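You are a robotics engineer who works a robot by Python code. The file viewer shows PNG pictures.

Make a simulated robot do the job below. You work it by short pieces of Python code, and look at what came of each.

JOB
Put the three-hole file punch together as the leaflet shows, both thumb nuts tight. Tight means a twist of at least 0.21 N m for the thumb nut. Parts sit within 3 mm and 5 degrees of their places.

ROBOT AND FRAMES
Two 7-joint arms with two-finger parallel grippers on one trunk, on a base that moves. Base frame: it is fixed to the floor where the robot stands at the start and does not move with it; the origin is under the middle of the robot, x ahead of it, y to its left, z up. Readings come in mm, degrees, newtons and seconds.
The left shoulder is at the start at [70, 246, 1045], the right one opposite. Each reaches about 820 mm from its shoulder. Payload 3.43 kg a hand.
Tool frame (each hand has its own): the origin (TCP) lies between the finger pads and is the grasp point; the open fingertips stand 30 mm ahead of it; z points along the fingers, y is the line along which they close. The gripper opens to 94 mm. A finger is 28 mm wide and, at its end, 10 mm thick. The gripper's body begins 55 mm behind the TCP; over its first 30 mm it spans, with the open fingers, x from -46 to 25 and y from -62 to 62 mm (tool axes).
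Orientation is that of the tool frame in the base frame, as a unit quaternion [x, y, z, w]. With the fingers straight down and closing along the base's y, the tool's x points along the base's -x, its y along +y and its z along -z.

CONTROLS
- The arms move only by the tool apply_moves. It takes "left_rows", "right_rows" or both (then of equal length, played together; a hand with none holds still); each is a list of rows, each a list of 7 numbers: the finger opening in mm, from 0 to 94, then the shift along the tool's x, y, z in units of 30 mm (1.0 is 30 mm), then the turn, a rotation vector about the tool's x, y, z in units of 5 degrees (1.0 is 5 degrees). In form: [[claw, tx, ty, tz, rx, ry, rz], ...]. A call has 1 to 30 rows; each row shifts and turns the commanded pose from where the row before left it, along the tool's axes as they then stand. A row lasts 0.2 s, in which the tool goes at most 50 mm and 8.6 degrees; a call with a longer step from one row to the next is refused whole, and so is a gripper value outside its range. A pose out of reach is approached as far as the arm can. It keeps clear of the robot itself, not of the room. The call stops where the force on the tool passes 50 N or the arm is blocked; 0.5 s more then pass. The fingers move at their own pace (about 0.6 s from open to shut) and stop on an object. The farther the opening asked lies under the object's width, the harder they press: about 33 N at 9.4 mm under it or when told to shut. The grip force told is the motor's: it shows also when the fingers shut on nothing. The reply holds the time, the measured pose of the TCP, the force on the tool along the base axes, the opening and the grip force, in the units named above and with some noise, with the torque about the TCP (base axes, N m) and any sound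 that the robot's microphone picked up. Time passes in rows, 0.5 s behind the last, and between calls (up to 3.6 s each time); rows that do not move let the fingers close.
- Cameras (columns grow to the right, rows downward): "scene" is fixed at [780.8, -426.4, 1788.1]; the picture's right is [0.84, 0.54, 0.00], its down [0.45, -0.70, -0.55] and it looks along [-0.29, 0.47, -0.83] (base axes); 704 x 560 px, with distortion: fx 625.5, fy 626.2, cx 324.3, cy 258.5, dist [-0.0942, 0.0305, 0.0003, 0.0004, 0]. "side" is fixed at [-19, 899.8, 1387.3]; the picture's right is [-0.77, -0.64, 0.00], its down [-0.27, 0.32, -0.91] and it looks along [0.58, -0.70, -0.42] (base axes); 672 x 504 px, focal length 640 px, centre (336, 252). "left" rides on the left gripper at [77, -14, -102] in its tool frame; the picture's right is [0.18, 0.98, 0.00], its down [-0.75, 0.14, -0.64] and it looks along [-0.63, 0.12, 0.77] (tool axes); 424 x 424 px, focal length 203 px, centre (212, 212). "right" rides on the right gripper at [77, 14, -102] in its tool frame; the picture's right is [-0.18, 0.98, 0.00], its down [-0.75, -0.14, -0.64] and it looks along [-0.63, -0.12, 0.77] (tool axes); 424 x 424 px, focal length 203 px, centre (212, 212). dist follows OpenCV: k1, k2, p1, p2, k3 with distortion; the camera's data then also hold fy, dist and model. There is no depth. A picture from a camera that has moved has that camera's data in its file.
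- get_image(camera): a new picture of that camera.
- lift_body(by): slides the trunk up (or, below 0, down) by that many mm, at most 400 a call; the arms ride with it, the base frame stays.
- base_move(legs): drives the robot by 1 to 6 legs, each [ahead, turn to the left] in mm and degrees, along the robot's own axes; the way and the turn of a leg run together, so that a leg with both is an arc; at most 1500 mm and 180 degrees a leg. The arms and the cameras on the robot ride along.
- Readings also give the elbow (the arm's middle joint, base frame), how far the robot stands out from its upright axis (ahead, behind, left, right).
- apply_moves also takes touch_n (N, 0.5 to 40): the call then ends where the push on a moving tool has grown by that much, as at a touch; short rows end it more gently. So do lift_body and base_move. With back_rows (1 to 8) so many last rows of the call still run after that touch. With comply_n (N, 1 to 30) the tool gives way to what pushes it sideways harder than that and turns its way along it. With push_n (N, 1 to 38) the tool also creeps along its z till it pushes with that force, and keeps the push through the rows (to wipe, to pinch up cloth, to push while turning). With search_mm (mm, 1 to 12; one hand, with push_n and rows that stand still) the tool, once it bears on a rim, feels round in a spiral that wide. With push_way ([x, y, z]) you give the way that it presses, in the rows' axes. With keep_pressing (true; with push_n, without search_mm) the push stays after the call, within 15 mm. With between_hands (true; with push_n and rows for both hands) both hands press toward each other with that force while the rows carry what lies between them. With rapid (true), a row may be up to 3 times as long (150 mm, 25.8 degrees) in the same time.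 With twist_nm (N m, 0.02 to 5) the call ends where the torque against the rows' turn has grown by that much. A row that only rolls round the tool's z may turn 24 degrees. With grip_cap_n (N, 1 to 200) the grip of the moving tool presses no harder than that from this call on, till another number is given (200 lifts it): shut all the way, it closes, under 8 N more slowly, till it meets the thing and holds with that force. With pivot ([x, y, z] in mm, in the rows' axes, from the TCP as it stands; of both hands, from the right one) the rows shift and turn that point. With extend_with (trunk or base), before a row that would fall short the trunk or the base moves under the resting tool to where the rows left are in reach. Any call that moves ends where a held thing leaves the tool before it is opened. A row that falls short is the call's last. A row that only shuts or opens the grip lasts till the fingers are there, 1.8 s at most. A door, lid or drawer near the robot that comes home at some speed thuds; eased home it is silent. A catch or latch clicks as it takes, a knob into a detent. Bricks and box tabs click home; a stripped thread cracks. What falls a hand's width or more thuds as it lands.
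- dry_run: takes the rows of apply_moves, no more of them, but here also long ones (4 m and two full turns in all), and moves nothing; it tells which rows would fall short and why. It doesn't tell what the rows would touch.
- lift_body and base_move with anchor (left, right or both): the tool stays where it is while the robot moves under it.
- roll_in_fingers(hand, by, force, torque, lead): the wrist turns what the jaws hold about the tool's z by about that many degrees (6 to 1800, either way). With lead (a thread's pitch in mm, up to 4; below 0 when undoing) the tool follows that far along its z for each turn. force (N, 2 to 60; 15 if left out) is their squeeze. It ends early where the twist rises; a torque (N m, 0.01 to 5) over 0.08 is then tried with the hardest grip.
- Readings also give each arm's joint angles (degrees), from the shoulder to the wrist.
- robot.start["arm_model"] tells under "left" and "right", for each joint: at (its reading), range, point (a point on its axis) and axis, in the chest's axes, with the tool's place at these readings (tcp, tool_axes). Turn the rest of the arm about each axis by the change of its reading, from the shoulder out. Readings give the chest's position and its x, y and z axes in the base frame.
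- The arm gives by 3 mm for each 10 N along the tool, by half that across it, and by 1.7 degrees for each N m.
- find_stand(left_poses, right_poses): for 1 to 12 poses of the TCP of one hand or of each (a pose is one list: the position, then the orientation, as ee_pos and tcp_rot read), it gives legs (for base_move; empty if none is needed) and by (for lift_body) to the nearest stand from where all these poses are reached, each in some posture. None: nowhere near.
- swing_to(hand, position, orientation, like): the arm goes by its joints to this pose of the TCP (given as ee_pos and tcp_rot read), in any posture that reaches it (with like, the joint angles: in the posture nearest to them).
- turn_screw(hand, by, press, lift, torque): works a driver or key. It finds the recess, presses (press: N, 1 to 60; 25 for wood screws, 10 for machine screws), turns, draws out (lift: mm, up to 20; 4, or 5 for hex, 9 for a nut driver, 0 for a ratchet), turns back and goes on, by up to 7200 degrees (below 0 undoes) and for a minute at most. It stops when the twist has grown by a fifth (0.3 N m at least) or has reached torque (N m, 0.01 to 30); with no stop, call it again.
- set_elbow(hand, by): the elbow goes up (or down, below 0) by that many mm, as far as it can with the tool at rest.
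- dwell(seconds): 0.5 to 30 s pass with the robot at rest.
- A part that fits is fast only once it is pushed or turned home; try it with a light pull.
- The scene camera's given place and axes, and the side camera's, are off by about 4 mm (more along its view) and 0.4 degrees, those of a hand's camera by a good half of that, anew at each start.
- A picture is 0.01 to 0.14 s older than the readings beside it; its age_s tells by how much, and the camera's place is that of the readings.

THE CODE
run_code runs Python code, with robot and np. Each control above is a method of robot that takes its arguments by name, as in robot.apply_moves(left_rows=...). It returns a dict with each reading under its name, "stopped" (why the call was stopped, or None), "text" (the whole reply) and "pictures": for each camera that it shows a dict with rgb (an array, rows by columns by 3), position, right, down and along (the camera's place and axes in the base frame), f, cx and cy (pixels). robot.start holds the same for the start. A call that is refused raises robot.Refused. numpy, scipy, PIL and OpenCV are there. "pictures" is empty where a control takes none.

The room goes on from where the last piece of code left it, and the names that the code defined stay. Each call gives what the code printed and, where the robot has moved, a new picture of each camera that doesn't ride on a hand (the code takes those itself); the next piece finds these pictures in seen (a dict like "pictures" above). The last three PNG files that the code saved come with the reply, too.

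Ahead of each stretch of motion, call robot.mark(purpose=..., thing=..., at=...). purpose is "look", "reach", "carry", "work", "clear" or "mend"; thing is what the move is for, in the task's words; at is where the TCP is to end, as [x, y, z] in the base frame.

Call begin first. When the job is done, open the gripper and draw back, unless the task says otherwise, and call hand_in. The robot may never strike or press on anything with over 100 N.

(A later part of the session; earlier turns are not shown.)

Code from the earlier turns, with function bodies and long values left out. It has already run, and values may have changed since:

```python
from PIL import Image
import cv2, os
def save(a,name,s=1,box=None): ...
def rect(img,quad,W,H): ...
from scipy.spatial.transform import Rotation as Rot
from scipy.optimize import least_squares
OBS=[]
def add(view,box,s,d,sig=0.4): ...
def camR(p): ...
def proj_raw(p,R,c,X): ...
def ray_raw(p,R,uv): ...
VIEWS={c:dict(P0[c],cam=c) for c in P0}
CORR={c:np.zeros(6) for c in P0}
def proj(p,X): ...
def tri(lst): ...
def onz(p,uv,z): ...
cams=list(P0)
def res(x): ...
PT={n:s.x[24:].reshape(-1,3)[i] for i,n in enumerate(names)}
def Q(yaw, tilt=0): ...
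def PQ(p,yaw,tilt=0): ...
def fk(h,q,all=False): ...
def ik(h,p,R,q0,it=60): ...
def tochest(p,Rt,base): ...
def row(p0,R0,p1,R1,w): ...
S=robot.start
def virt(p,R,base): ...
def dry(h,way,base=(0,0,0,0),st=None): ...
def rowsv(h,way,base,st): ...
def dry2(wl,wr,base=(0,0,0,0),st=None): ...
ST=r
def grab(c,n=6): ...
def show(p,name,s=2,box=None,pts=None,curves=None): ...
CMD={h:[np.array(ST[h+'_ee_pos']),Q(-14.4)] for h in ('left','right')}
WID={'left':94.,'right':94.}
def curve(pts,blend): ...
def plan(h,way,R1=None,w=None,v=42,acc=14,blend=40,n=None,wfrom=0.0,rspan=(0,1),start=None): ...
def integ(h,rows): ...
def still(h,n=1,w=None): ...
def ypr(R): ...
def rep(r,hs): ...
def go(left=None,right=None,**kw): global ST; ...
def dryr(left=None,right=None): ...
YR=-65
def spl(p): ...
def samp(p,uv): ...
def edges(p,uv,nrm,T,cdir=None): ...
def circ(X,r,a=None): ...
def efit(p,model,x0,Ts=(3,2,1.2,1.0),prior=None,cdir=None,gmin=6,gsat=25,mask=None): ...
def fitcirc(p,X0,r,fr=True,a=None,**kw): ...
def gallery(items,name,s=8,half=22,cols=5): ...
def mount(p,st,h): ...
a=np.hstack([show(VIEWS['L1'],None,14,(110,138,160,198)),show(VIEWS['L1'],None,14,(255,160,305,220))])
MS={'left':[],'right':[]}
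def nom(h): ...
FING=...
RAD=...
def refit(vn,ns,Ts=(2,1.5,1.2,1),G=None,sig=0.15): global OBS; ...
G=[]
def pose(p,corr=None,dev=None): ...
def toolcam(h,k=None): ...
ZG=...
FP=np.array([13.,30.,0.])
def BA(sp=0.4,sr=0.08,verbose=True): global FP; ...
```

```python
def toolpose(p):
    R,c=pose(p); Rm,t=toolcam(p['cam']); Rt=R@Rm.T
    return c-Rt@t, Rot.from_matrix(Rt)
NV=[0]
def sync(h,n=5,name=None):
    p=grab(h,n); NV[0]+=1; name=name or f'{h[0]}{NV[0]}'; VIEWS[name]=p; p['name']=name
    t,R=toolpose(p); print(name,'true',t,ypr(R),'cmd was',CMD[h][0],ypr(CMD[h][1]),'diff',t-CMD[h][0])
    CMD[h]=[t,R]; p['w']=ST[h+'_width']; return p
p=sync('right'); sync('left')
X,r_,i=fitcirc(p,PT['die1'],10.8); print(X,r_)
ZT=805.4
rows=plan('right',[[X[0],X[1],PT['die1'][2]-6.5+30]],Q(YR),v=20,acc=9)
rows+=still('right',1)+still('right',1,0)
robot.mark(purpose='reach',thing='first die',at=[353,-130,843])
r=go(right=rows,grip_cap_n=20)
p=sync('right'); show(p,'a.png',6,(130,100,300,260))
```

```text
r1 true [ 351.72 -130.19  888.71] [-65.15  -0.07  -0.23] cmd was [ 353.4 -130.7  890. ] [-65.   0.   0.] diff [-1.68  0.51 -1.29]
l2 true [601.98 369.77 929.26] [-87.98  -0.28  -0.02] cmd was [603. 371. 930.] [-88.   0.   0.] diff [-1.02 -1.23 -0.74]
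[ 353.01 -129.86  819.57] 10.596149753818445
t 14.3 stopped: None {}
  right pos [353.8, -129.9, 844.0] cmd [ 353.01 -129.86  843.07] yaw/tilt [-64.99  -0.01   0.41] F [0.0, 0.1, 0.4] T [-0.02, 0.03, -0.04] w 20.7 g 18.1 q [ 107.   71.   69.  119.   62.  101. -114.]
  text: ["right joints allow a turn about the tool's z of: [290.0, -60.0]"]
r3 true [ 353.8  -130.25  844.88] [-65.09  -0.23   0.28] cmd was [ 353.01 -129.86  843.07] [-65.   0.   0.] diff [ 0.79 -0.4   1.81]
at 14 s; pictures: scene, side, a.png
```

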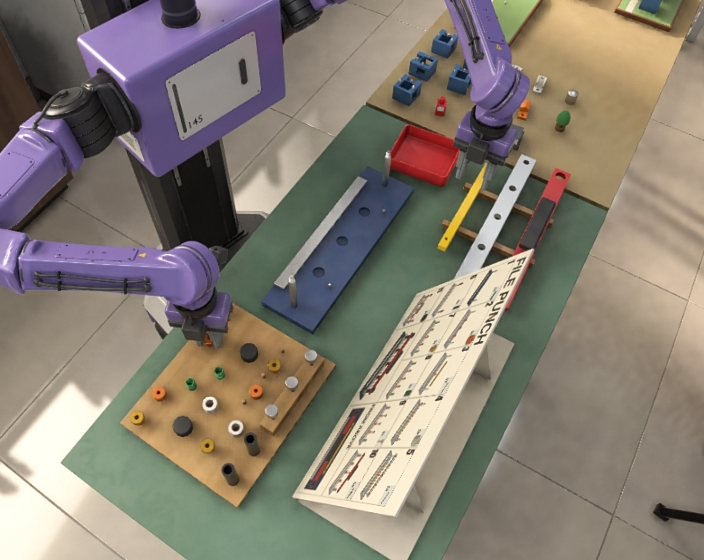

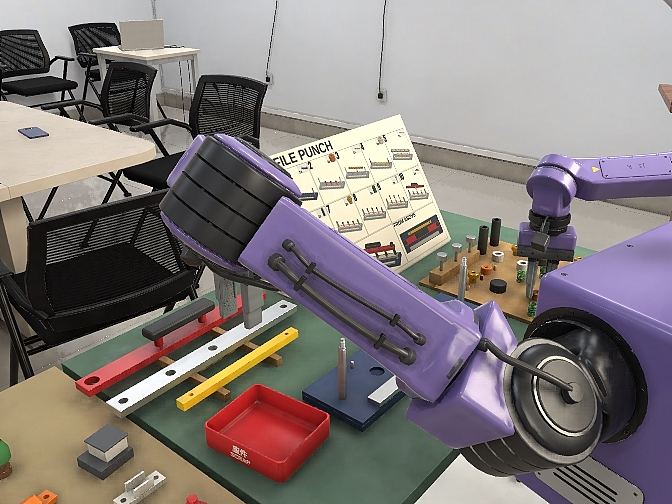

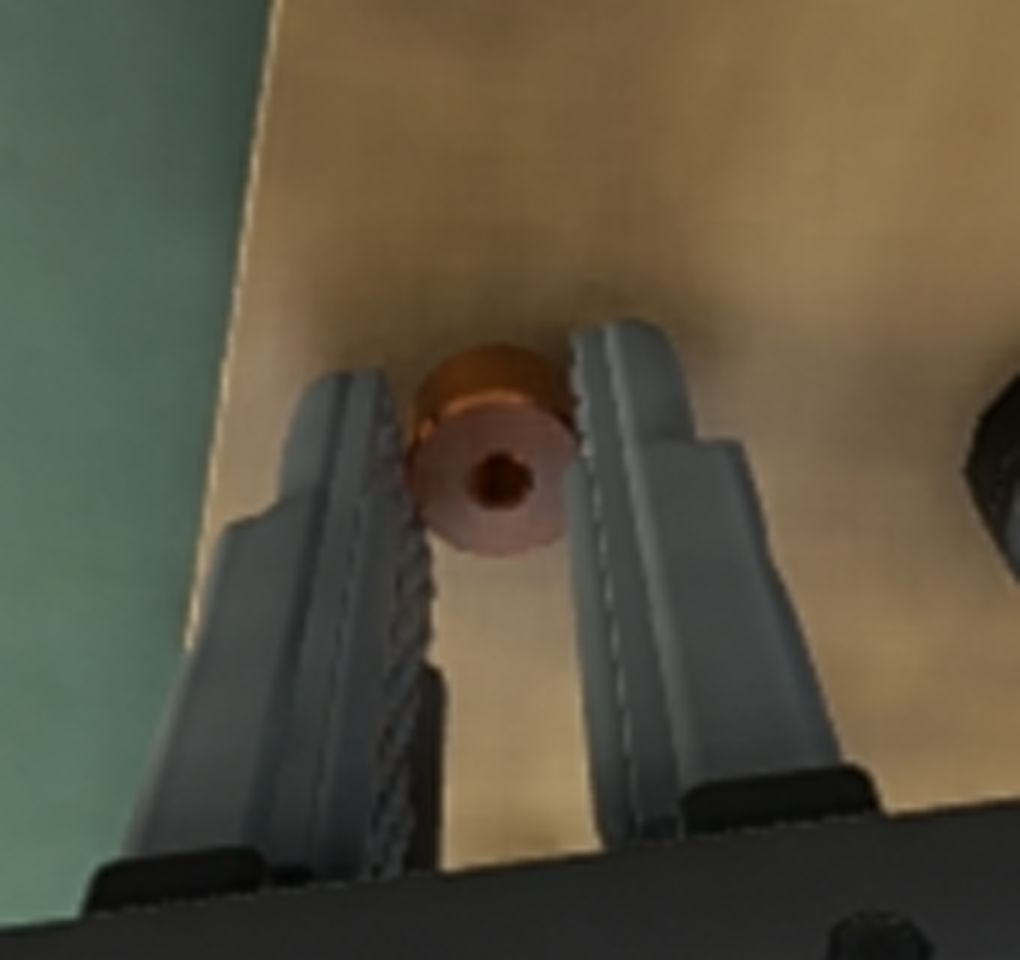

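```python
def intool(p,X): t,R=toolpose(p); return R.inv().apply(np.array(X)-t)
def gapmask(p,w=None,m=1.0):
    # keep points whose line of sight is not cut by a finger or the gripper's body
    t,R=toolpose(p); c=toolcam(p['cam'])[1]; w=p['w'] if w is None else w
    def f(X,uv):
        Y=R.inv().apply(X-t); ok=np.ones(len(Y))
        for s in np.linspace(0.05,1,60):
            Z=c+(Y-c)*s; ay=np.abs(Z[:,1]); th=np.where(Z[:,2]>12,10.5,17)
            ok[(np.abs(Z[:,0])<14+m)&(Z[:,2]<30+m)&(ay>w/2+.4-m)&(ay<w/2+th+m)]=0
            ok[(Z[:,0]<27)&(Z[:,0]>-48)&(Z[:,2]<-54)&(ay<64)]=0
        return ok
    return f
pa=VIEWS['r3']
X,r_,i=fitcirc(pa,PT['die1'],10.8,mask=gapmask(pa),gmin=4,gsat=15); print(X,r_,intool(pa,X),i['rms'],i['n'])
X2,r2,i2=fitcirc(pa,X,3.3,Ts=(2,1.5,1),gmin=4,gsat=15); print(X2,r2,intool(pa,X2),i2['rms'])
show(pa,'a.png',12,(185,145,245,205),curves=[i['X'],i2['X']])
for k in range(2):
    r=robot.dwell(seconds=0.5); q=grab('right',4); print(r['time'],r['right_ee_pos'],ypr(Rot.from_quat(r['right_tcp_rot'])),toolpose(q)[0],ypr(toolpose(q)[1]))
    MS['right'].append(mount(q,r,'right'))
    a=cv2.cvtColor(pa['f32'],cv2.COLOR_RGB2GRAY)[10:140,20:330]; b=cv2.cvtColor(q['f32'],cv2.COLOR_RGB2GRAY)[10:140,20:330]
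    print(cv2.findTransformECC(a,b,np.eye(2,3,dtype=np.float32),cv2.MOTION_TRANSLATION)[1][:,2])
MS['right']=MS['right'][:2]
```

```text
[ 353.95 -130.33  819.57] 11.009301511276533 [-0.29  0.14 25.31] 0.2096790550528444 42
[ 354.19 -130.94  819.57] 3.7602353081356648 [-0.94  0.1  25.3 ] 0.290771438224874
14.8 [353.8, -129.9, 844.0] [-64.99  -0.01   0.41] [ 353.79 -130.28  844.89] [-65.09  -0.23   0.27]
[ 0.01 -0.04]
15.3 [353.8, -129.9, 844.0] [-64.99  -0.01   0.41] [ 353.86 -130.16  844.7 ] [-65.06  -0.16   0.32]
[ 0.   -0.06]
at 15 s; pictures: scene, side, a.png
```

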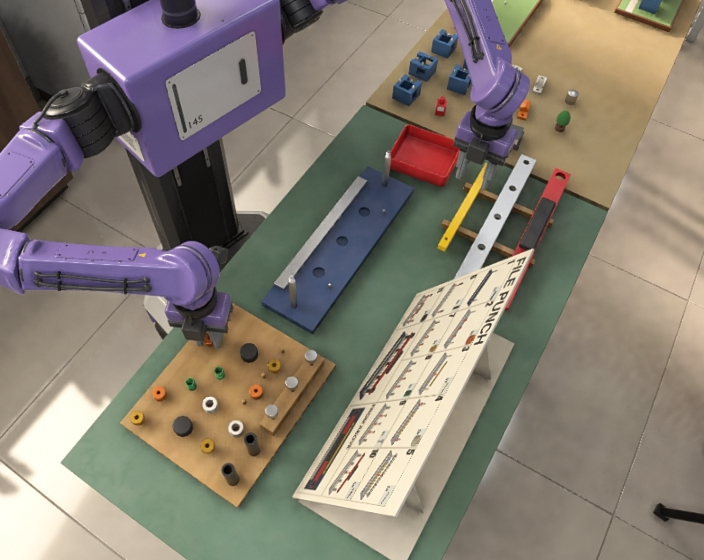

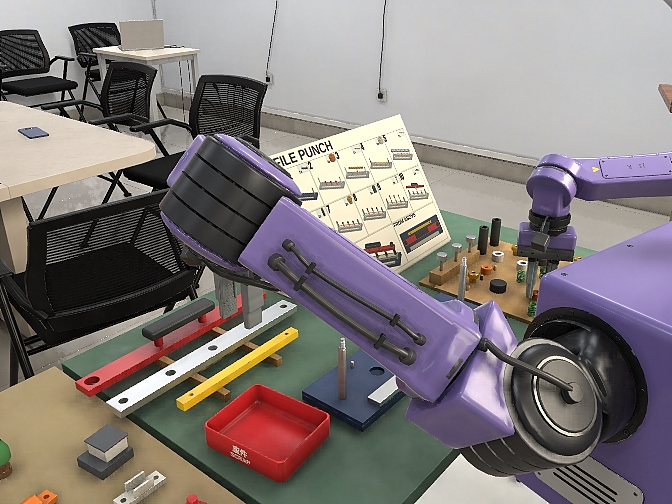

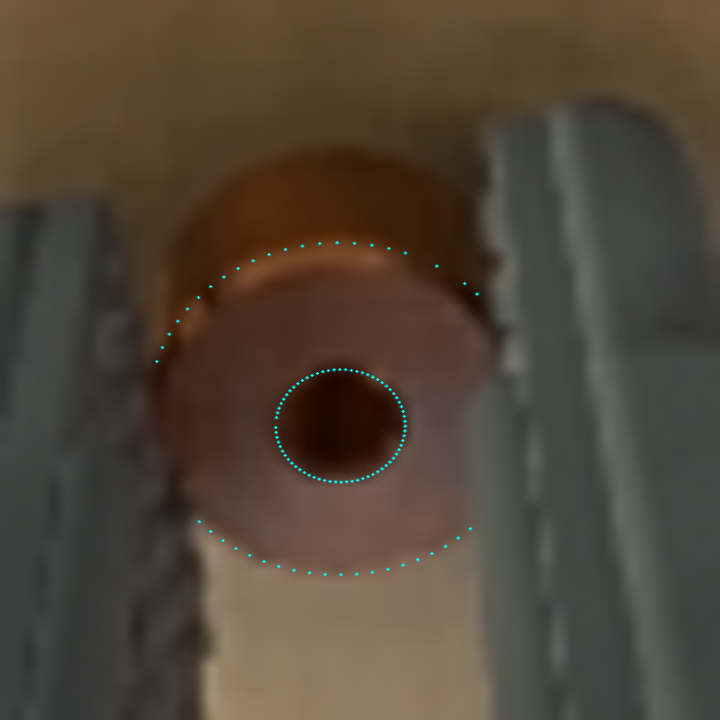

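```python
def seg(a,b,n=None):
    a,b=np.array(a,float),np.array(b,float); L=np.linalg.norm(b-a); n=n or max(3,int(L/3)); t=(np.arange(n)+.5)/n
    return a+(b-a)*t[:,None],np.tile((b-a)/L,(n,1))
def cat(l): return np.vstack([a for a,b in l]),np.vstack([b for a,b in l])
def place(XT,x,y,yaw,z=0):
    Rz=Rot.from_euler('z',yaw,degrees=True).as_matrix(); return XT[0]@Rz.T+[x,y,z],XT[1]@Rz.T
ZP=815.6
def plate_m(v):
    x,y,yaw,dh,rh,hx,hy,s0,s1,sy,sz=v
    l=[circ([0,k*dh,0],rh) for k in (-1,0,1)]
    l+=[seg([hx,-hy+2,0],[hx,hy-2,0],120),seg([-hx+2,hy,0],[hx-2,hy,0],36),seg([-hx+2,-hy,0],[hx-2,-hy,0],36),seg([s1,-sy+2,sz],[s1,sy-2,sz],100),seg([s0,-sy+2,sz],[s0,sy-2,sz],100),seg([s0+1,sy,sz],[s1-1,sy,sz],12),seg([s0+1,-sy,sz],[s1-1,-sy,sz],12)]
    return place(cat(l),x,y,yaw,ZP)
v0=[439.6,168,0,83,11.5,55,190,-54,-32,150,8]
for vn in ('left','L1','scene','side'):
    x,i=efit(VIEWS[vn],plate_m,v0,Ts=(1.5,1,1),prior=[3,3,1,1,1,1,1,2,2,2,.01]); print(vn,x,round(i['rms'],2),i['n'])
    if vn=='L1': show(VIEWS[vn],'a.png',5,(40,10,310,130),curves=[i['X']])
OB={}
def cyl(n,X,r,z0=800): 
    OB[n]=np.vstack([circ([X[0],X[1],z],r,np.linspace(0,2*np.pi,16,endpoint=False))[0] for z in np.arange(X[2],z0,-6.)]+[np.array(X,float)[None]])
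def box(n,x0,x1,y0,y1,z1,z0=None,yaw=0):
    g=np.array([[x,y,z] for x in np.linspace(x0,x1,max(2,int((x1-x0)/5))) for y in np.linspace(y0,y1,max(2,int((y1-y0)/5))) for z in ([z1] if z0 is None else [z0,z1])])
    c=np.array([(x0+x1)/2,(y0+y1)/2,0]); OB[n]=Rot.from_euler('z',yaw,degrees=True).apply(g-c)+c
for n,r_ in dict(die2=11,die3=11,bu1=11,bu2=11,bu3=11,w1=12,w2=12,n1=15,n2=15,sp1=7.5,sp2=7.5,sp3=7.5,sl1=9,sl2=9,pn1=10,pn2=10,pn3=10,post1=6,post2=6,p1=3,p2=3).items(): cyl(n,PT[n],r_)
for k,(uv,uv2) in enumerate([((110+864/5,285+323/5),(410+403/7,205+565/7)),((110+766/5,285+450/5),(410+501/7,205+493/7)),((110+671/5,285+580/5),(410+594/7,205+428/7))]):
    X=tri([(VIEWS['scene'],uv),(VIEWS['side'],uv2)]); cyl(f'peg{k}',X,3); print('peg',X)
print('rack',tri([(VIEWS['scene'],(110+1073/5,285+367/5)),(VIEWS['side'],(410+137/7,205+470/7))]),tri([(VIEWS['scene'],(110+750/5,285+692/5)),(VIEWS['side'],(410+488/7,205+320/7))]))
box('rack',518,541,-210,-60,826); box('strip',385,408,18,318,823.6)
OB['leaflet']=np.array([[612+152*t+ (150-y)*0.018,y,802+262*t] for t in np.linspace(0,1,30) for y in np.linspace(-272,150,43)])
def sdbox(Y,lo,hi):
    d=np.maximum(np.array(lo)-Y,Y-np.array(hi)); return np.linalg.norm(np.maximum(d,0),axis=1)+np.minimum(d.max(1),0)
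def clear(h,rows,held=None,skip=(),start=None,w=None):
    p,R=start or CMD[h]; best={}
    ns=[n for n in OB if n not in skip]; A=np.vstack([OB[n] for n in ns]); lab=np.concatenate([[k]*len(OB[n]) for k,n in enumerate(ns)])
    for j,r_ in enumerate(rows):
        for s in range(5):
            p=p+R.apply(np.array(r_[1:4])*6); R=R*Rot.from_rotvec(np.radians(np.array(r_[4:7])))
            Y=R.inv().apply(A-p); ww=(w if w is not None else max(r_[0],20))/2; Ya=Y.copy(); Ya[:,1]=np.abs(Y[:,1])
            D={'finger':np.minimum(sdbox(Ya,[-14,ww,10],[14,ww+10,30]),sdbox(Ya,[-15,ww,-55],[15,ww+17,12])),'body':sdbox(Y,[-46,-66,-140],[25,66,-55]),'cam':np.linalg.norm(Y-[82,14 if h=='right' else -14,-108],axis=1)-30}
            if held is not None: D['held']=sdbox(Y,*held)
            for k,d in D.items():
                m=d.argmin()
                if k not in best or d[m]<best[k][0]: best[k]=(round(float(d[m]),1),ns[lab[m]],j)
    return best
held=([-11,-11,25],[11,11,39.5])
t0=CMD['right'][0]
rows=plan('right',[[t0[0],t0[1],895],[385,10,895],[439.55,84.9,895],[439.55,84.9,ZP+39.3+9]],Q(YR),blend=[35,60,25])
print(len(rows),clear('right',rows,held,w=22),dryr(right=rows))
```

```text
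left [439.59 167.98   0.08  83.15  11.59  55.01 190.   -53.99 -32.15 150.06   8.  ] 0.16 623
L1 [439.58 168.01   0.05  83.16  11.5   54.93 189.87 -54.   -32.14 149.98   8.  ] 0.19 626
scene [439.27 168.1    0.06  83.07  11.45  55.32 189.91 -53.89 -31.93 150.05   8.  ] 0.11 626
side [439.59 167.94   0.    83.05  11.27  54.97 190.   -53.97 -32.27 150.06   8.  ] 0.15 624
peg [470.5  -78.63 815.01]
peg [ 469.84 -134.32  815.08]
peg [ 469.45 -188.44  814.77]
rack [543.03 -59.24 828.05] [ 516.15 -208.62  827.93]
10 {'finger': (12.2, 'strip', 9), 'body': (23.7, 'post1', 9), 'cam': (91.9, 'post1', 0), 'held': (17.0, 'strip', 9)} every row is in reach
at 15 s; pictures: scene, side, a.png
```

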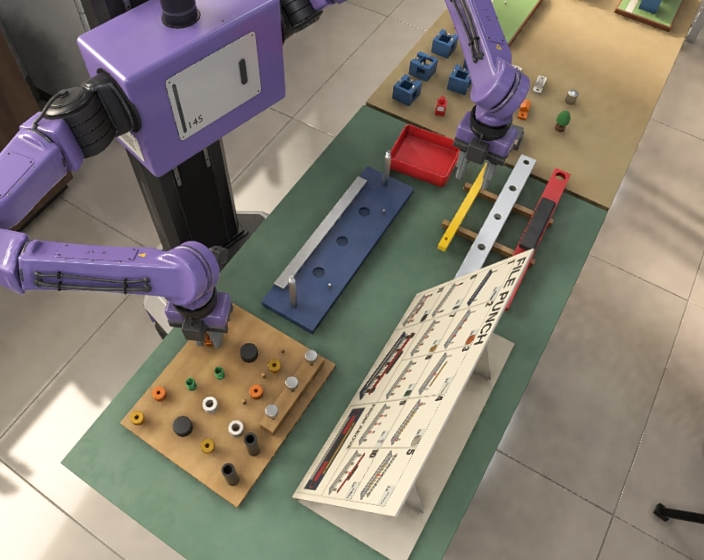

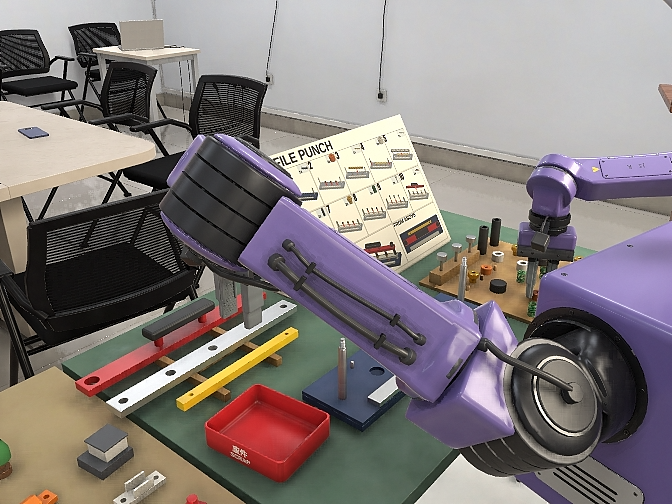

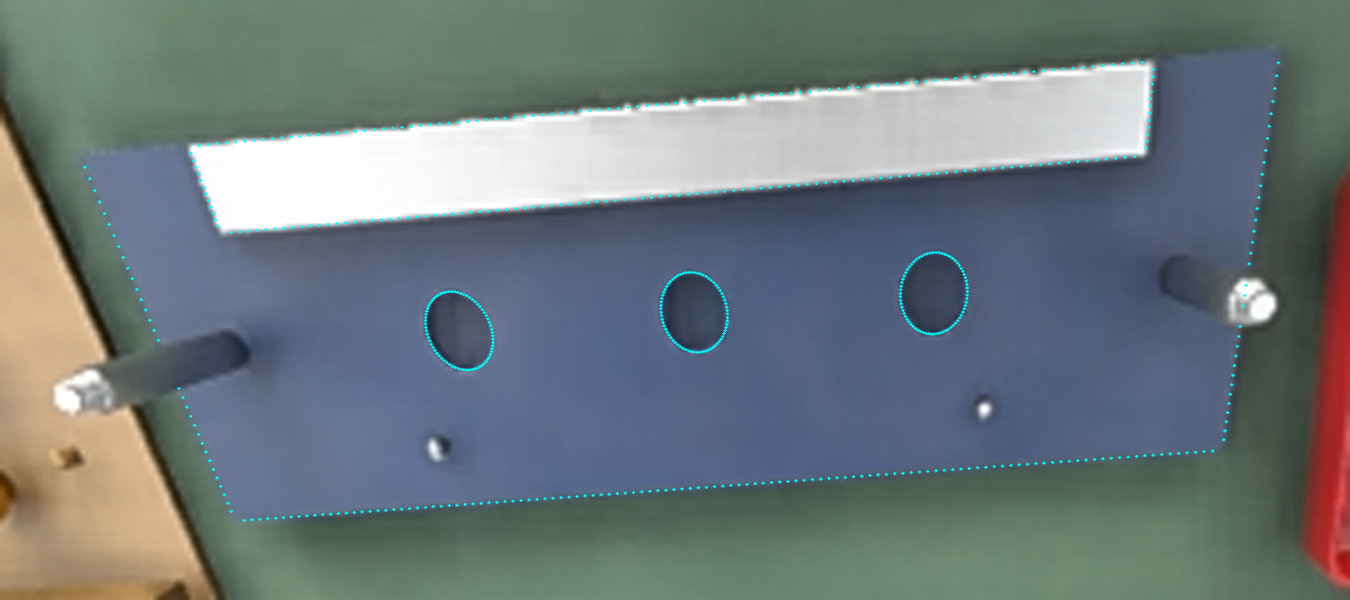

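```python
PL=np.array([439.58,168.0,0.06])
def PP(dx,dy,z=0): return np.r_[PL[:2],0]+Rot.from_euler('z',PL[2],degrees=True).apply([dx,dy,0])+[0,0,z]
def plate_edges(holes=(-1,0,1)):
    return plate_m([*PL,83.1,11.5,55,190,-54,-32.1,150,8]) if holes==(-1,0,1) else None
def pfit(p,XT,mask=None,Ts=(3,2,1.2,1),prior=(1,1,1,.15,.15,.15),**kw):
    # camera pose from known edges: fit the inverse motion of the model, about the camera
    p['dev']=np.zeros(6); c=pose(p)[1]; X,Tn=XT
    R,_=pose(p); front=((X-c)@R[:,2])>20; uv=proj(p,X); front&=(uv>2).all(1)&(uv<422).all(1)
    if mask is not None: front&=mask(X,uv)>0
    X,Tn=X[front],Tn[front]
    def m(d):
        Ri=Rot.from_rotvec(np.radians(d[3:])).inv(); return Ri.apply(X-c-d[:3])+c,Ri.apply(Tn)
    d,i=efit(p,m,np.zeros(6),Ts=Ts,prior=np.array(prior)/3,**kw)
    p['dev']=d; i['X']=X[i['w']>.3]; print(' pfit dev',d,'rms',round(i['rms'],2),i['n']); return i
def heldmask(p,r,z0,z1,w=None,xo=0):
    g=gapmask(p,w); t,R=toolpose(p); c=toolcam(p['cam'])[1]
    def f(X,uv):
        ok=g(X,uv); Y=R.inv().apply(X-t)
        for s in np.linspace(0.3,0.99,70):
            Z=c+(Y-c)*s; ok[(np.hypot(Z[:,0]-xo,Z[:,1])<r+1.5)&(Z[:,2]>z0-1)&(Z[:,2]<z1+1)]=0
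        return ok
    return f
robot.mark(purpose='carry',thing='first die',at=[440,85,849])
r=go(right=rows)
p=sync('right')
i=pfit(p,plate_edges(),heldmask(p,11,25,39.5),gmin=3,gsat=12)
print(toolpose(p)[0],ypr(toolpose(p)[1]))
show(p,'a.png',3,(0,0,424,300),curves=[i['X']]); show(p,'b.png',12,(180,125,250,205))
```

```text
t 17.9 stopped: None {}
  right pos [439.6, 83.2, 865.2] cmd [439.55  84.9  863.9 ] yaw/tilt [-65.09   0.22   0.13] F [0.5, 0.5, -1.0] T [0.0, 0.0, 0.0] w 20.2 g 18.5 q [100.  30.  80. 103.  67. 101. -89.]
  text: ["right joints allow a turn about the tool's z of: [310.0, -80.0]"]
r4 true [438.4   83.68 866.72] [-65.15   0.04   0.09] cmd was [439.55  84.9  863.9 ] [-65.   0.   0.] diff [-1.15 -1.22  2.82]
 pfit dev [-0.02 -0.18 -0.63  0.23  0.    0.14] rms 0.26 204
[438.57  83.94 865.79] [-65.01   0.04   0.31]
at 18 s; pictures: scene, side, a.png, b.png
```

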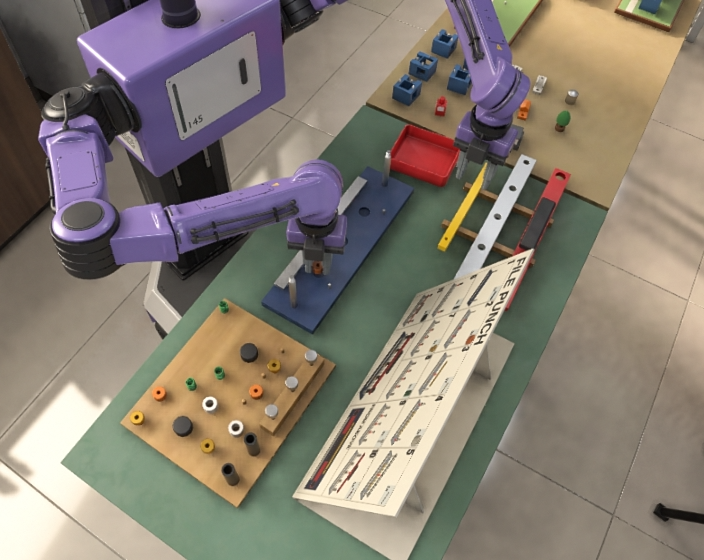

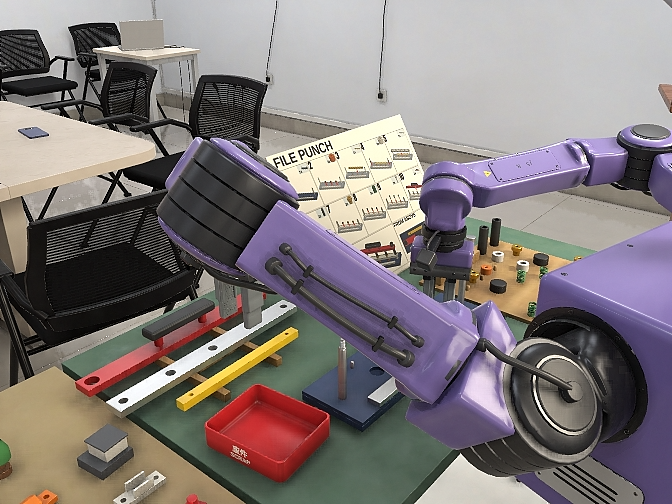

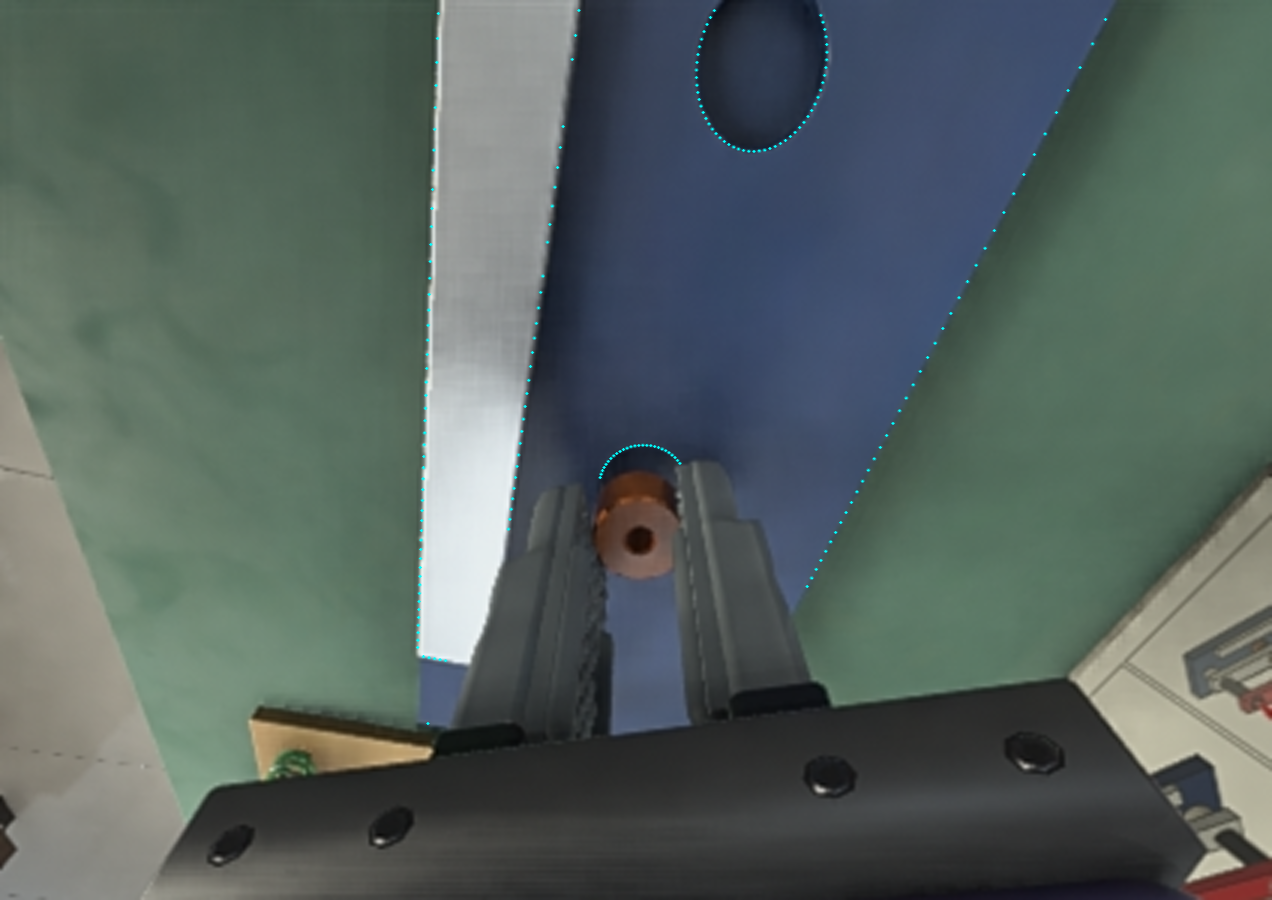

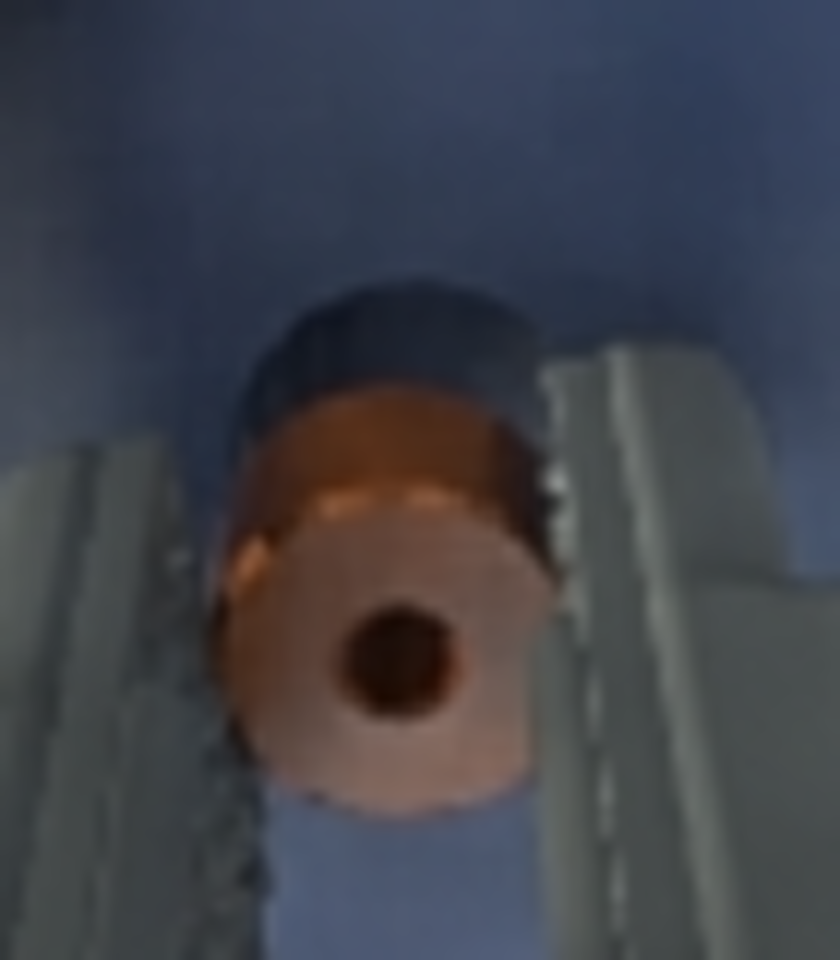

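```python
def adopt(h,p):
    t,R=toolpose(p); CMD[h]=[t,R]; return t,R
def descend(h,xy,zs,R1=None,w=None):
    p,R=CMD[h]; R1=R if R1 is None else R1; rows=[]
    for z in zs:
        pn=np.array([xy[0],xy[1],z]); rows.append(row(p,R,pn,R1,WID[h] if w is None else w)); p,R=pn,R1
    return rows
t,R=adopt('right',p)
tg=PP(0,-83.1)-Q(YR).apply([-0.4,0.1,0])
rows=descend('right',tg,[862,858,855,852.5,850,848,846.5,845.5],Q(YR))
r=go(right=rows,touch_n=4)
p=sync('right'); i=pfit(p,plate_edges(),heldmask(p,11,24,39.5),gmin=3,gsat=12); print(toolpose(p)[0],ypr(toolpose(p)[1]),tg)
show(p,'b.png',12,(180,125,250,205))
```

```text
t 20.0 stopped: stopped in row 8 (right hand): the force on the tool changed by as much as was asked; the commanded pose now lies on the row's line, as far along as the tool got {}
  right pos [439.5, 85.5, 848.3] cmd [439.5  85.5 848.3] yaw/tilt [-65.09   0.39  -0.25] F [-0.5, 0.2, 0.7] T [-0.01, -0.05, -0.01] w 20.2 g 18.3 q [ 99.  30.  79. 103.  65.  99. -87.]
  text: ["right joints allow a turn about the tool's z of: [310.0, -80.0]", "stopped in row 8 (right hand): the force on the tool changed by as much as was asked; the commanded pose now lies on the row's line, as far along as the tool got"]
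r5 true [439.42  86.44 848.43] [-65.14   0.43  -0.27] cmd was [439.5  85.5 848.3] [-65.  -0.  -0.] diff [-0.08  0.94  0.13]
 pfit dev [-0.28 -0.37  0.14  0.04  0.19  0.06] rms 0.26 175
[438.88  86.16 848.45] [-65.07   0.24  -0.23] [439.41  85.22   0.  ]
at 20 s; pictures: scene, side, b.png
```

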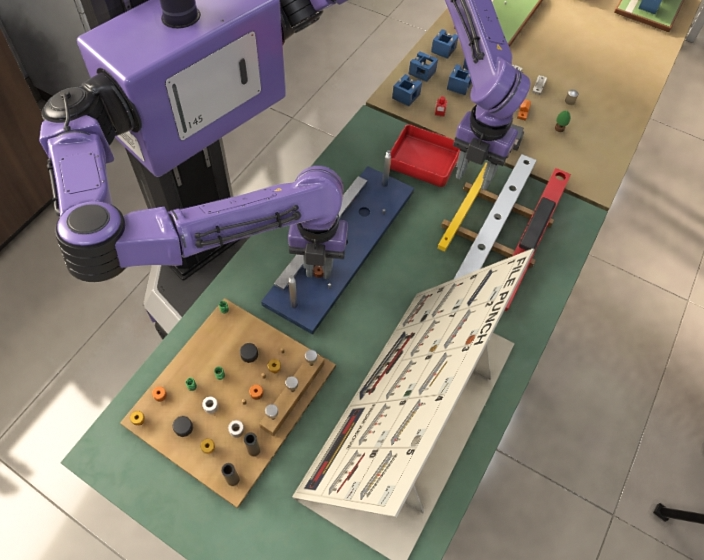

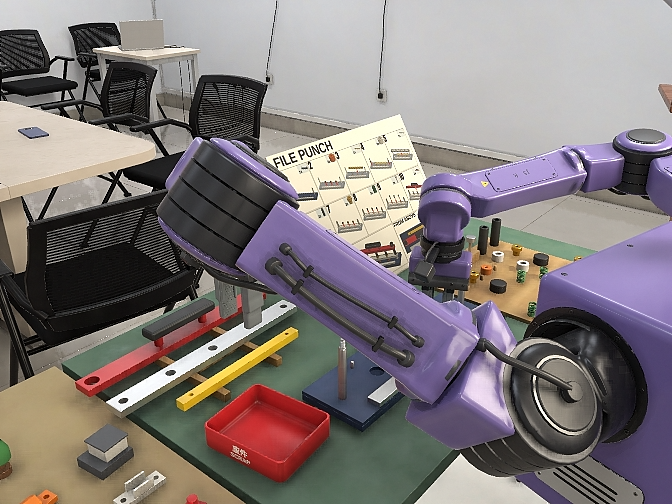

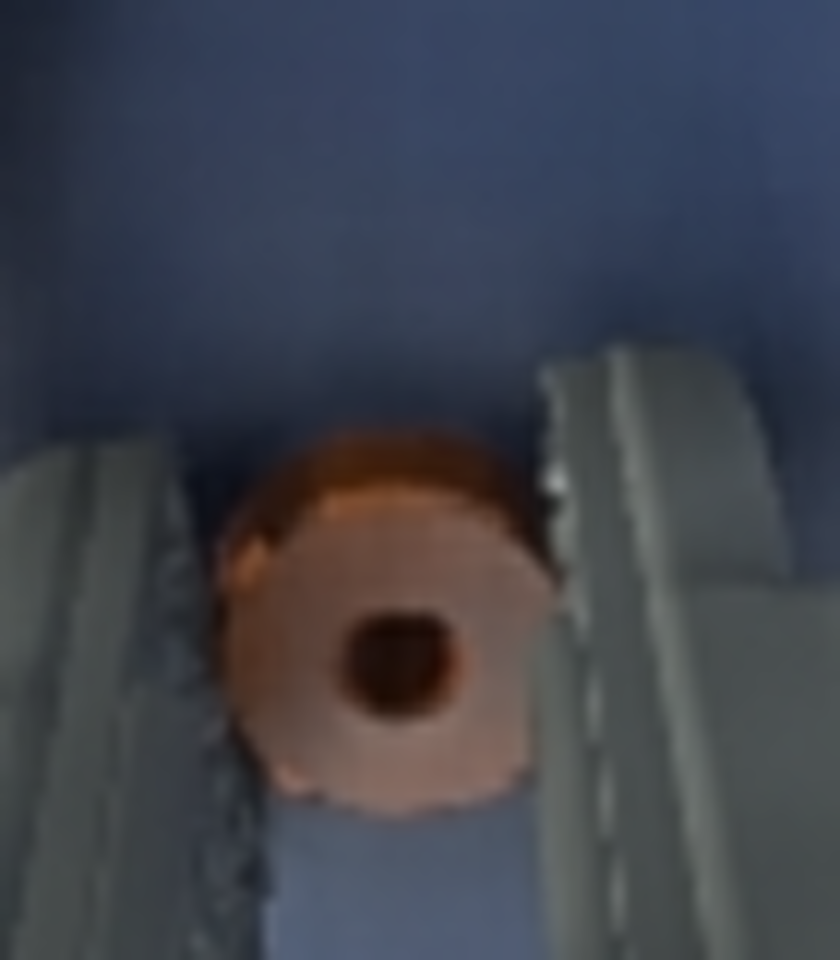

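```python
def sync(h,n=5,name=None,quiet=False):
    p=grab(h,n); NV[0]+=1; name=name or f'{h[0]}{NV[0]}'; VIEWS[name]=p; p['name']=name
    t,R=toolpose(p); tr=np.array(ST[h+'_ee_pos']); Rr_=Rot.from_quat(ST[h+'_tcp_rot'])
    tf=(t+tr)/2; Rf=Rot.concatenate([R,Rr_]).mean(); dR=(Rf*R.inv())
    p['raw']=(np.array(p['position']),p['R0'].copy(),tr,Rr_)
    p['position']=tf+dR.apply(np.array(p['position'])-t); p['R0']=dR.as_matrix()@p['R0']
    t,R=toolpose(p)
    if not quiet: print(name,'fused',t,ypr(R),'diff to cmd',t-CMD[h][0],'cam-read',2*(t-tr))
    CMD[h]=[t,R]; p['w']=ST[h+'_width']; return p
def plen(rows): return sum(np.linalg.norm(r_[1:4]) for r_ in rows)*30
def route(h,goal,R1,up,down,w=None,held=None,skip=(),wc=None,need=10,xs=(None,395,380,365,485,500,515),lifts=(0,15,30,50,70,90),wfrom=0.15,v=42,verbose=True):
    t0=CMD[h][0]; goal=np.array(goal,float); best=None
    near=[n for n in skip]
    for dz in lifts:
        z0=max(t0[2]+up,0); z1=goal[2]+down; zt=max(z0,z1)+dz
        for xv in xs:
            for mode in (0,1):
                if xv is not None and (t0[1]-2)*(goal[1]-2)>0: continue
                a=[t0[0],t0[1],z0 if mode==0 else zt]; b=[goal[0],goal[1],z1 if mode==0 else zt]
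                if xv is None:
                    mid=[] if (dz==0 or mode==1) else [[(a[0]+b[0])/2,(a[1]+b[1])/2,zt]]
                else: mid=[[xv,2,zt]]
                way=[a]+mid+[b,goal]; bl=[0.7*(a[2]-t0[2])]+[70]*len(mid)+[0.7*(b[2]-goal[2])]
                rows=plan(h,way,R1,w,blend=bl,wfrom=wfrom,v=v,rspan=(0.1,0.9)); L=plen(rows)
                if best is not None and L>=best[0]: continue
                c=clear(h,rows[1:-1],held,skip,start=integ(h,rows[:1]),w=wc)
                if min(x[0] for x in c.values())>=need: best=(L,rows,c,way)
    if verbose: print('route',round(best[0]),len(best[1]),'rows',best[2],np.round(best[3]).tolist())
    return best[1]
cyl('d_h1',PP(0,-83.1,823.6),11,815)
WID['right']=30
ZD=PT['die1'][2]-6+30
rows=still('right',1)+route('right',[*PT['die3'][:2],ZD],Q(YR),45,45,w=36,skip=('die3','d_h1','strip','p1'),need=7)
print(clear('right',rows,skip=('die3','d_h1')),dryr(right=rows))
```

```text
route 358 12 rows {'finger': (7.9, 'peg2', 9), 'body': (24.9, 'post1', 0), 'cam': (61.1, 'post1', 6)} [[439.0, 86.0, 893.0], [365.0, 2.0, 893.0], [476.0, -165.0, 889.0], [476.0, -165.0, 844.0]]
{'finger': (1.6, 'peg2', 12), 'body': (24.8, 'post1', 1), 'cam': (61.1, 'post1', 8)} every row is in reach
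at 20 s; pictures: scene, side
```

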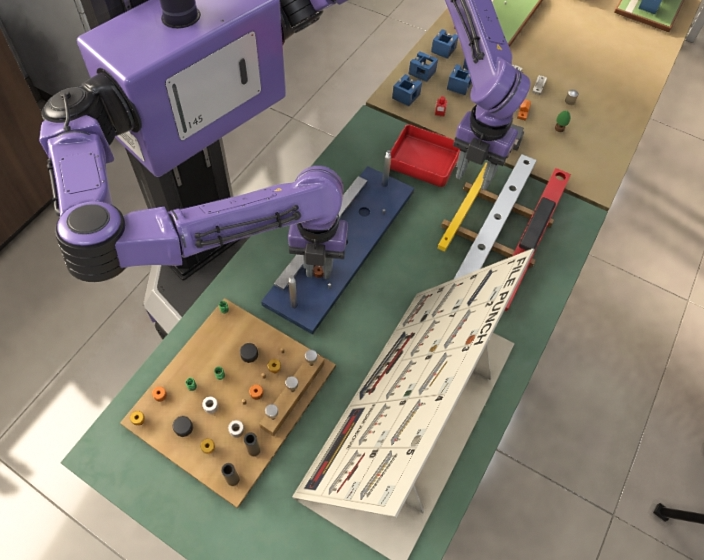

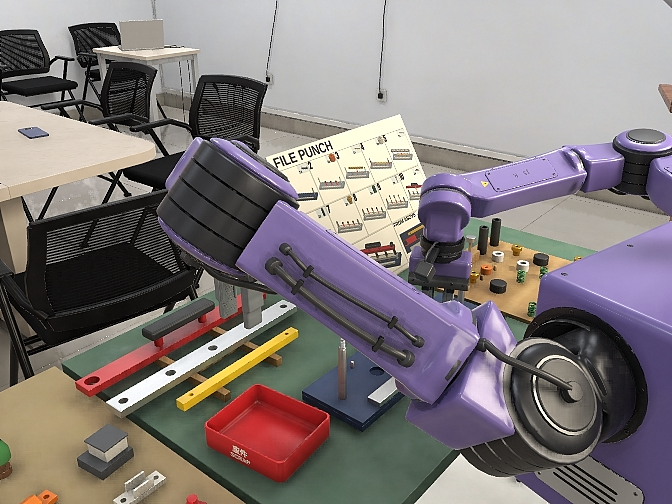

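```python
rows=still('right',1)+route('right',[*PT['die3'][:2],ZD],Q(-92),40,45,w=34,skip=('die3','d_h1','strip','p1','rack','peg1','peg2'),need=10,xs=(None,380,365,500,515,530))
c=clear('right',rows,skip=('die3','d_h1')); print(c,dryr(right=rows))
assert c['finger'][0]>2.5
robot.mark(purpose='reach',thing='second die',at=[476,-165,844])
r=go(right=rows)
p=sync('right')
X,r_,i=fitcirc(p,PT['die3'],10.8,mask=gapmask(p),gmin=4,gsat=15); X2,r2,i2=fitcirc(p,X,3.6,Ts=(2,1.5,1),gmin=4,gsat=15); print(X2,r2,intool(p,X),intool(p,X2))
show(p,'a.png',5,(110,80,330,260),curves=[i['X'],i2['X']])
```

```text
route 344 11 rows {'finger': (10.0, 'post1', 2), 'body': (24.4, 'post1', 0), 'cam': (74.2, 'pn1', 8)} [[439.0, 86.0, 888.0], [515.0, 2.0, 919.0], [476.0, -165.0, 889.0], [476.0, -165.0, 844.0]]
{'finger': (3.1, 'strip', 0), 'body': (24.4, 'post1', 2), 'cam': (65.2, 'pn1', 11)} every row is in reach
t 23.1 stopped: None {}
  right pos [476.1, -167.3, 844.5] cmd [ 476.4  -165.07  843.57] yaw/tilt [-91.94  -0.57  -0.07] F [-0.1, -0.1, -0.1] T [-0.02, 0.02, -0.02] w 34.3 g 0.1 q [100.  51.  74.  86.  67.  99. -99.]
  text: ["right joints allow a turn about the tool's z of: [280.0, -70.0]"]
r6 fused [ 476.56 -167.72  844.66] [-91.83  -0.6   -0.08] diff to cmd [ 0.16 -2.65  1.1 ] cam-read [ 0.91 -0.84  0.33]
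[ 476.27 -167.47  819.62] 3.8783530234674117 [ 0.8   0.01 25.04] [ 0.28 -0.03 25.05]
at 23 s; pictures: scene, side, a.png
```

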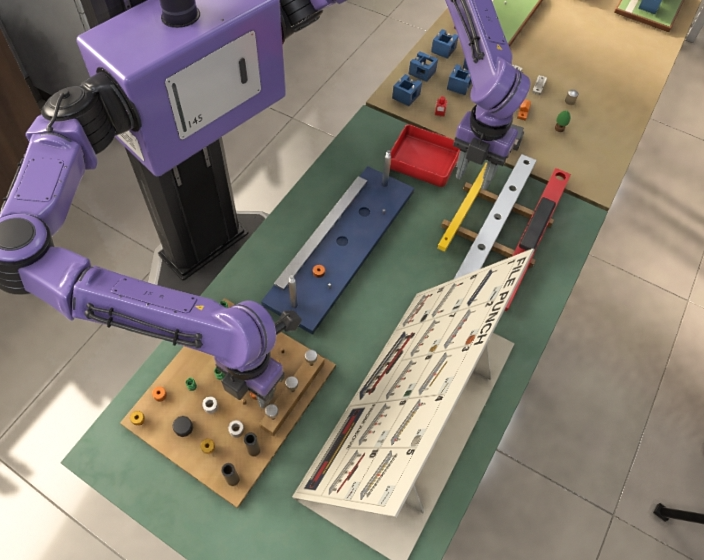

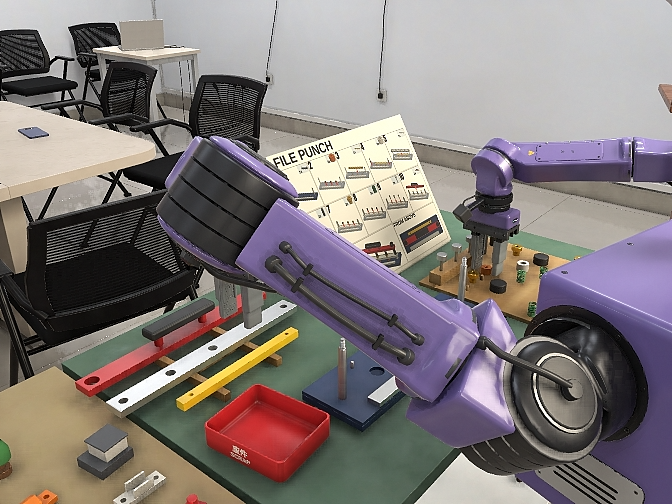

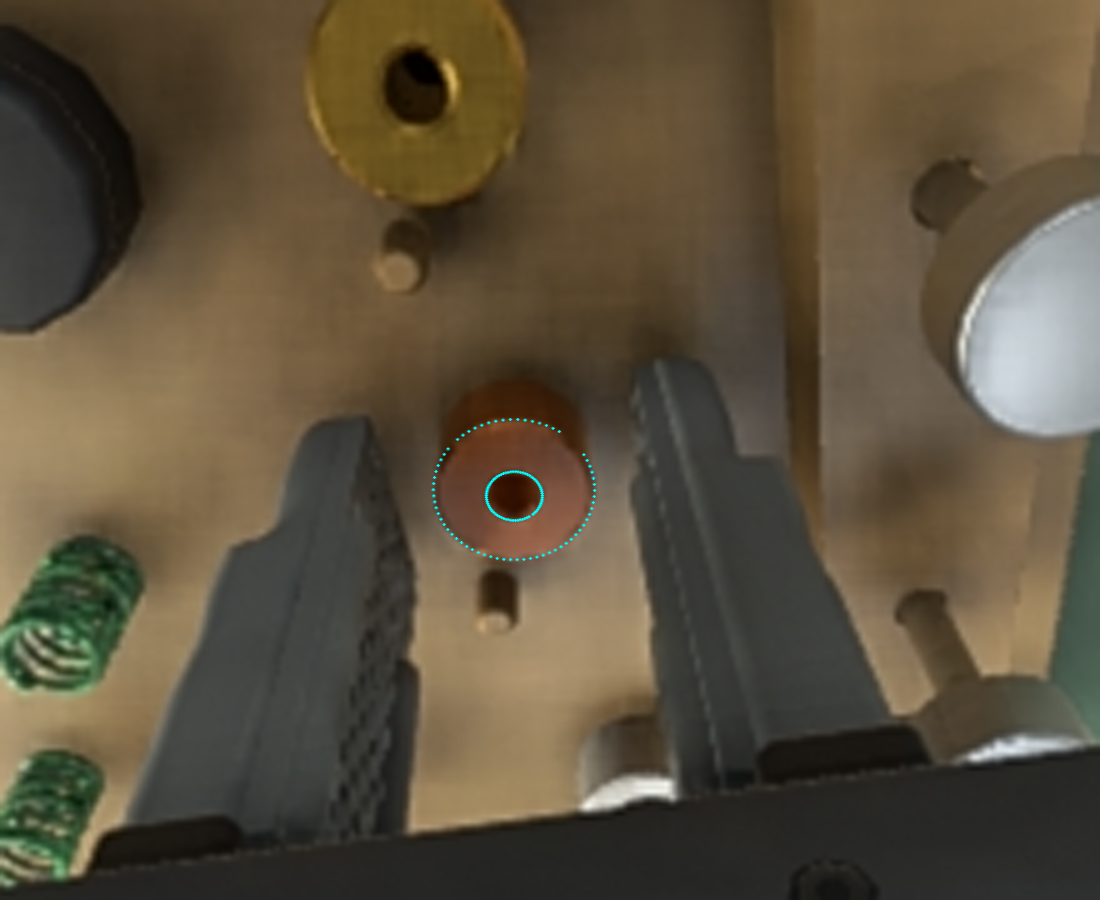

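```python
q=grab('right',4); print(toolpose(q)[0],ypr(toolpose(q)[1]),q['age_s'])
a=cv2.cvtColor(p['f32'],cv2.COLOR_RGB2GRAY)[10:140,20:330]; b=cv2.cvtColor(q['f32'],cv2.COLOR_RGB2GRAY)[10:140,20:330]
print(cv2.findTransformECC(a,b,np.eye(2,3,dtype=np.float32),cv2.MOTION_TRANSLATION)[1][:,2])
cv_=[]
for n,rr in (('bu3',3.7),('bu3',10.8),('n1',14.8),('pn2',9.8),('pn1',9.8)):
    X,r_,i=fitcirc(p,PT[n],rr,Ts=(5,3,2,1),gmin=4,gsat=15); print(n,X-PT[n],r_,i['rms'],i['n']); cv_.append(i['X'])
show(p,'a.png',3,(0,0,424,280),pts=list(PT.values()),curves=cv_)
```

```text
[ 477.01 -168.14  844.83] [-91.71  -0.63  -0.09] 0.036
[-0. -0.]
bu3 [-0.2  -1.36  0.  ] 3.292125191617706 0.16305705878273738 70
bu3 [ 0.25 -1.32  0.  ] 10.783842262511275 0.4170872501116687 65
n1 [-1.01 -1.45  0.  ] 14.937867188795964 0.39100321714231473 63
pn2 [ 0.47 -1.87  0.  ] 9.902242935206786 0.37103672016253025 71
pn1 [0. 0. 0.] 9.8 9 0
at 23 s; pictures: a.png
```

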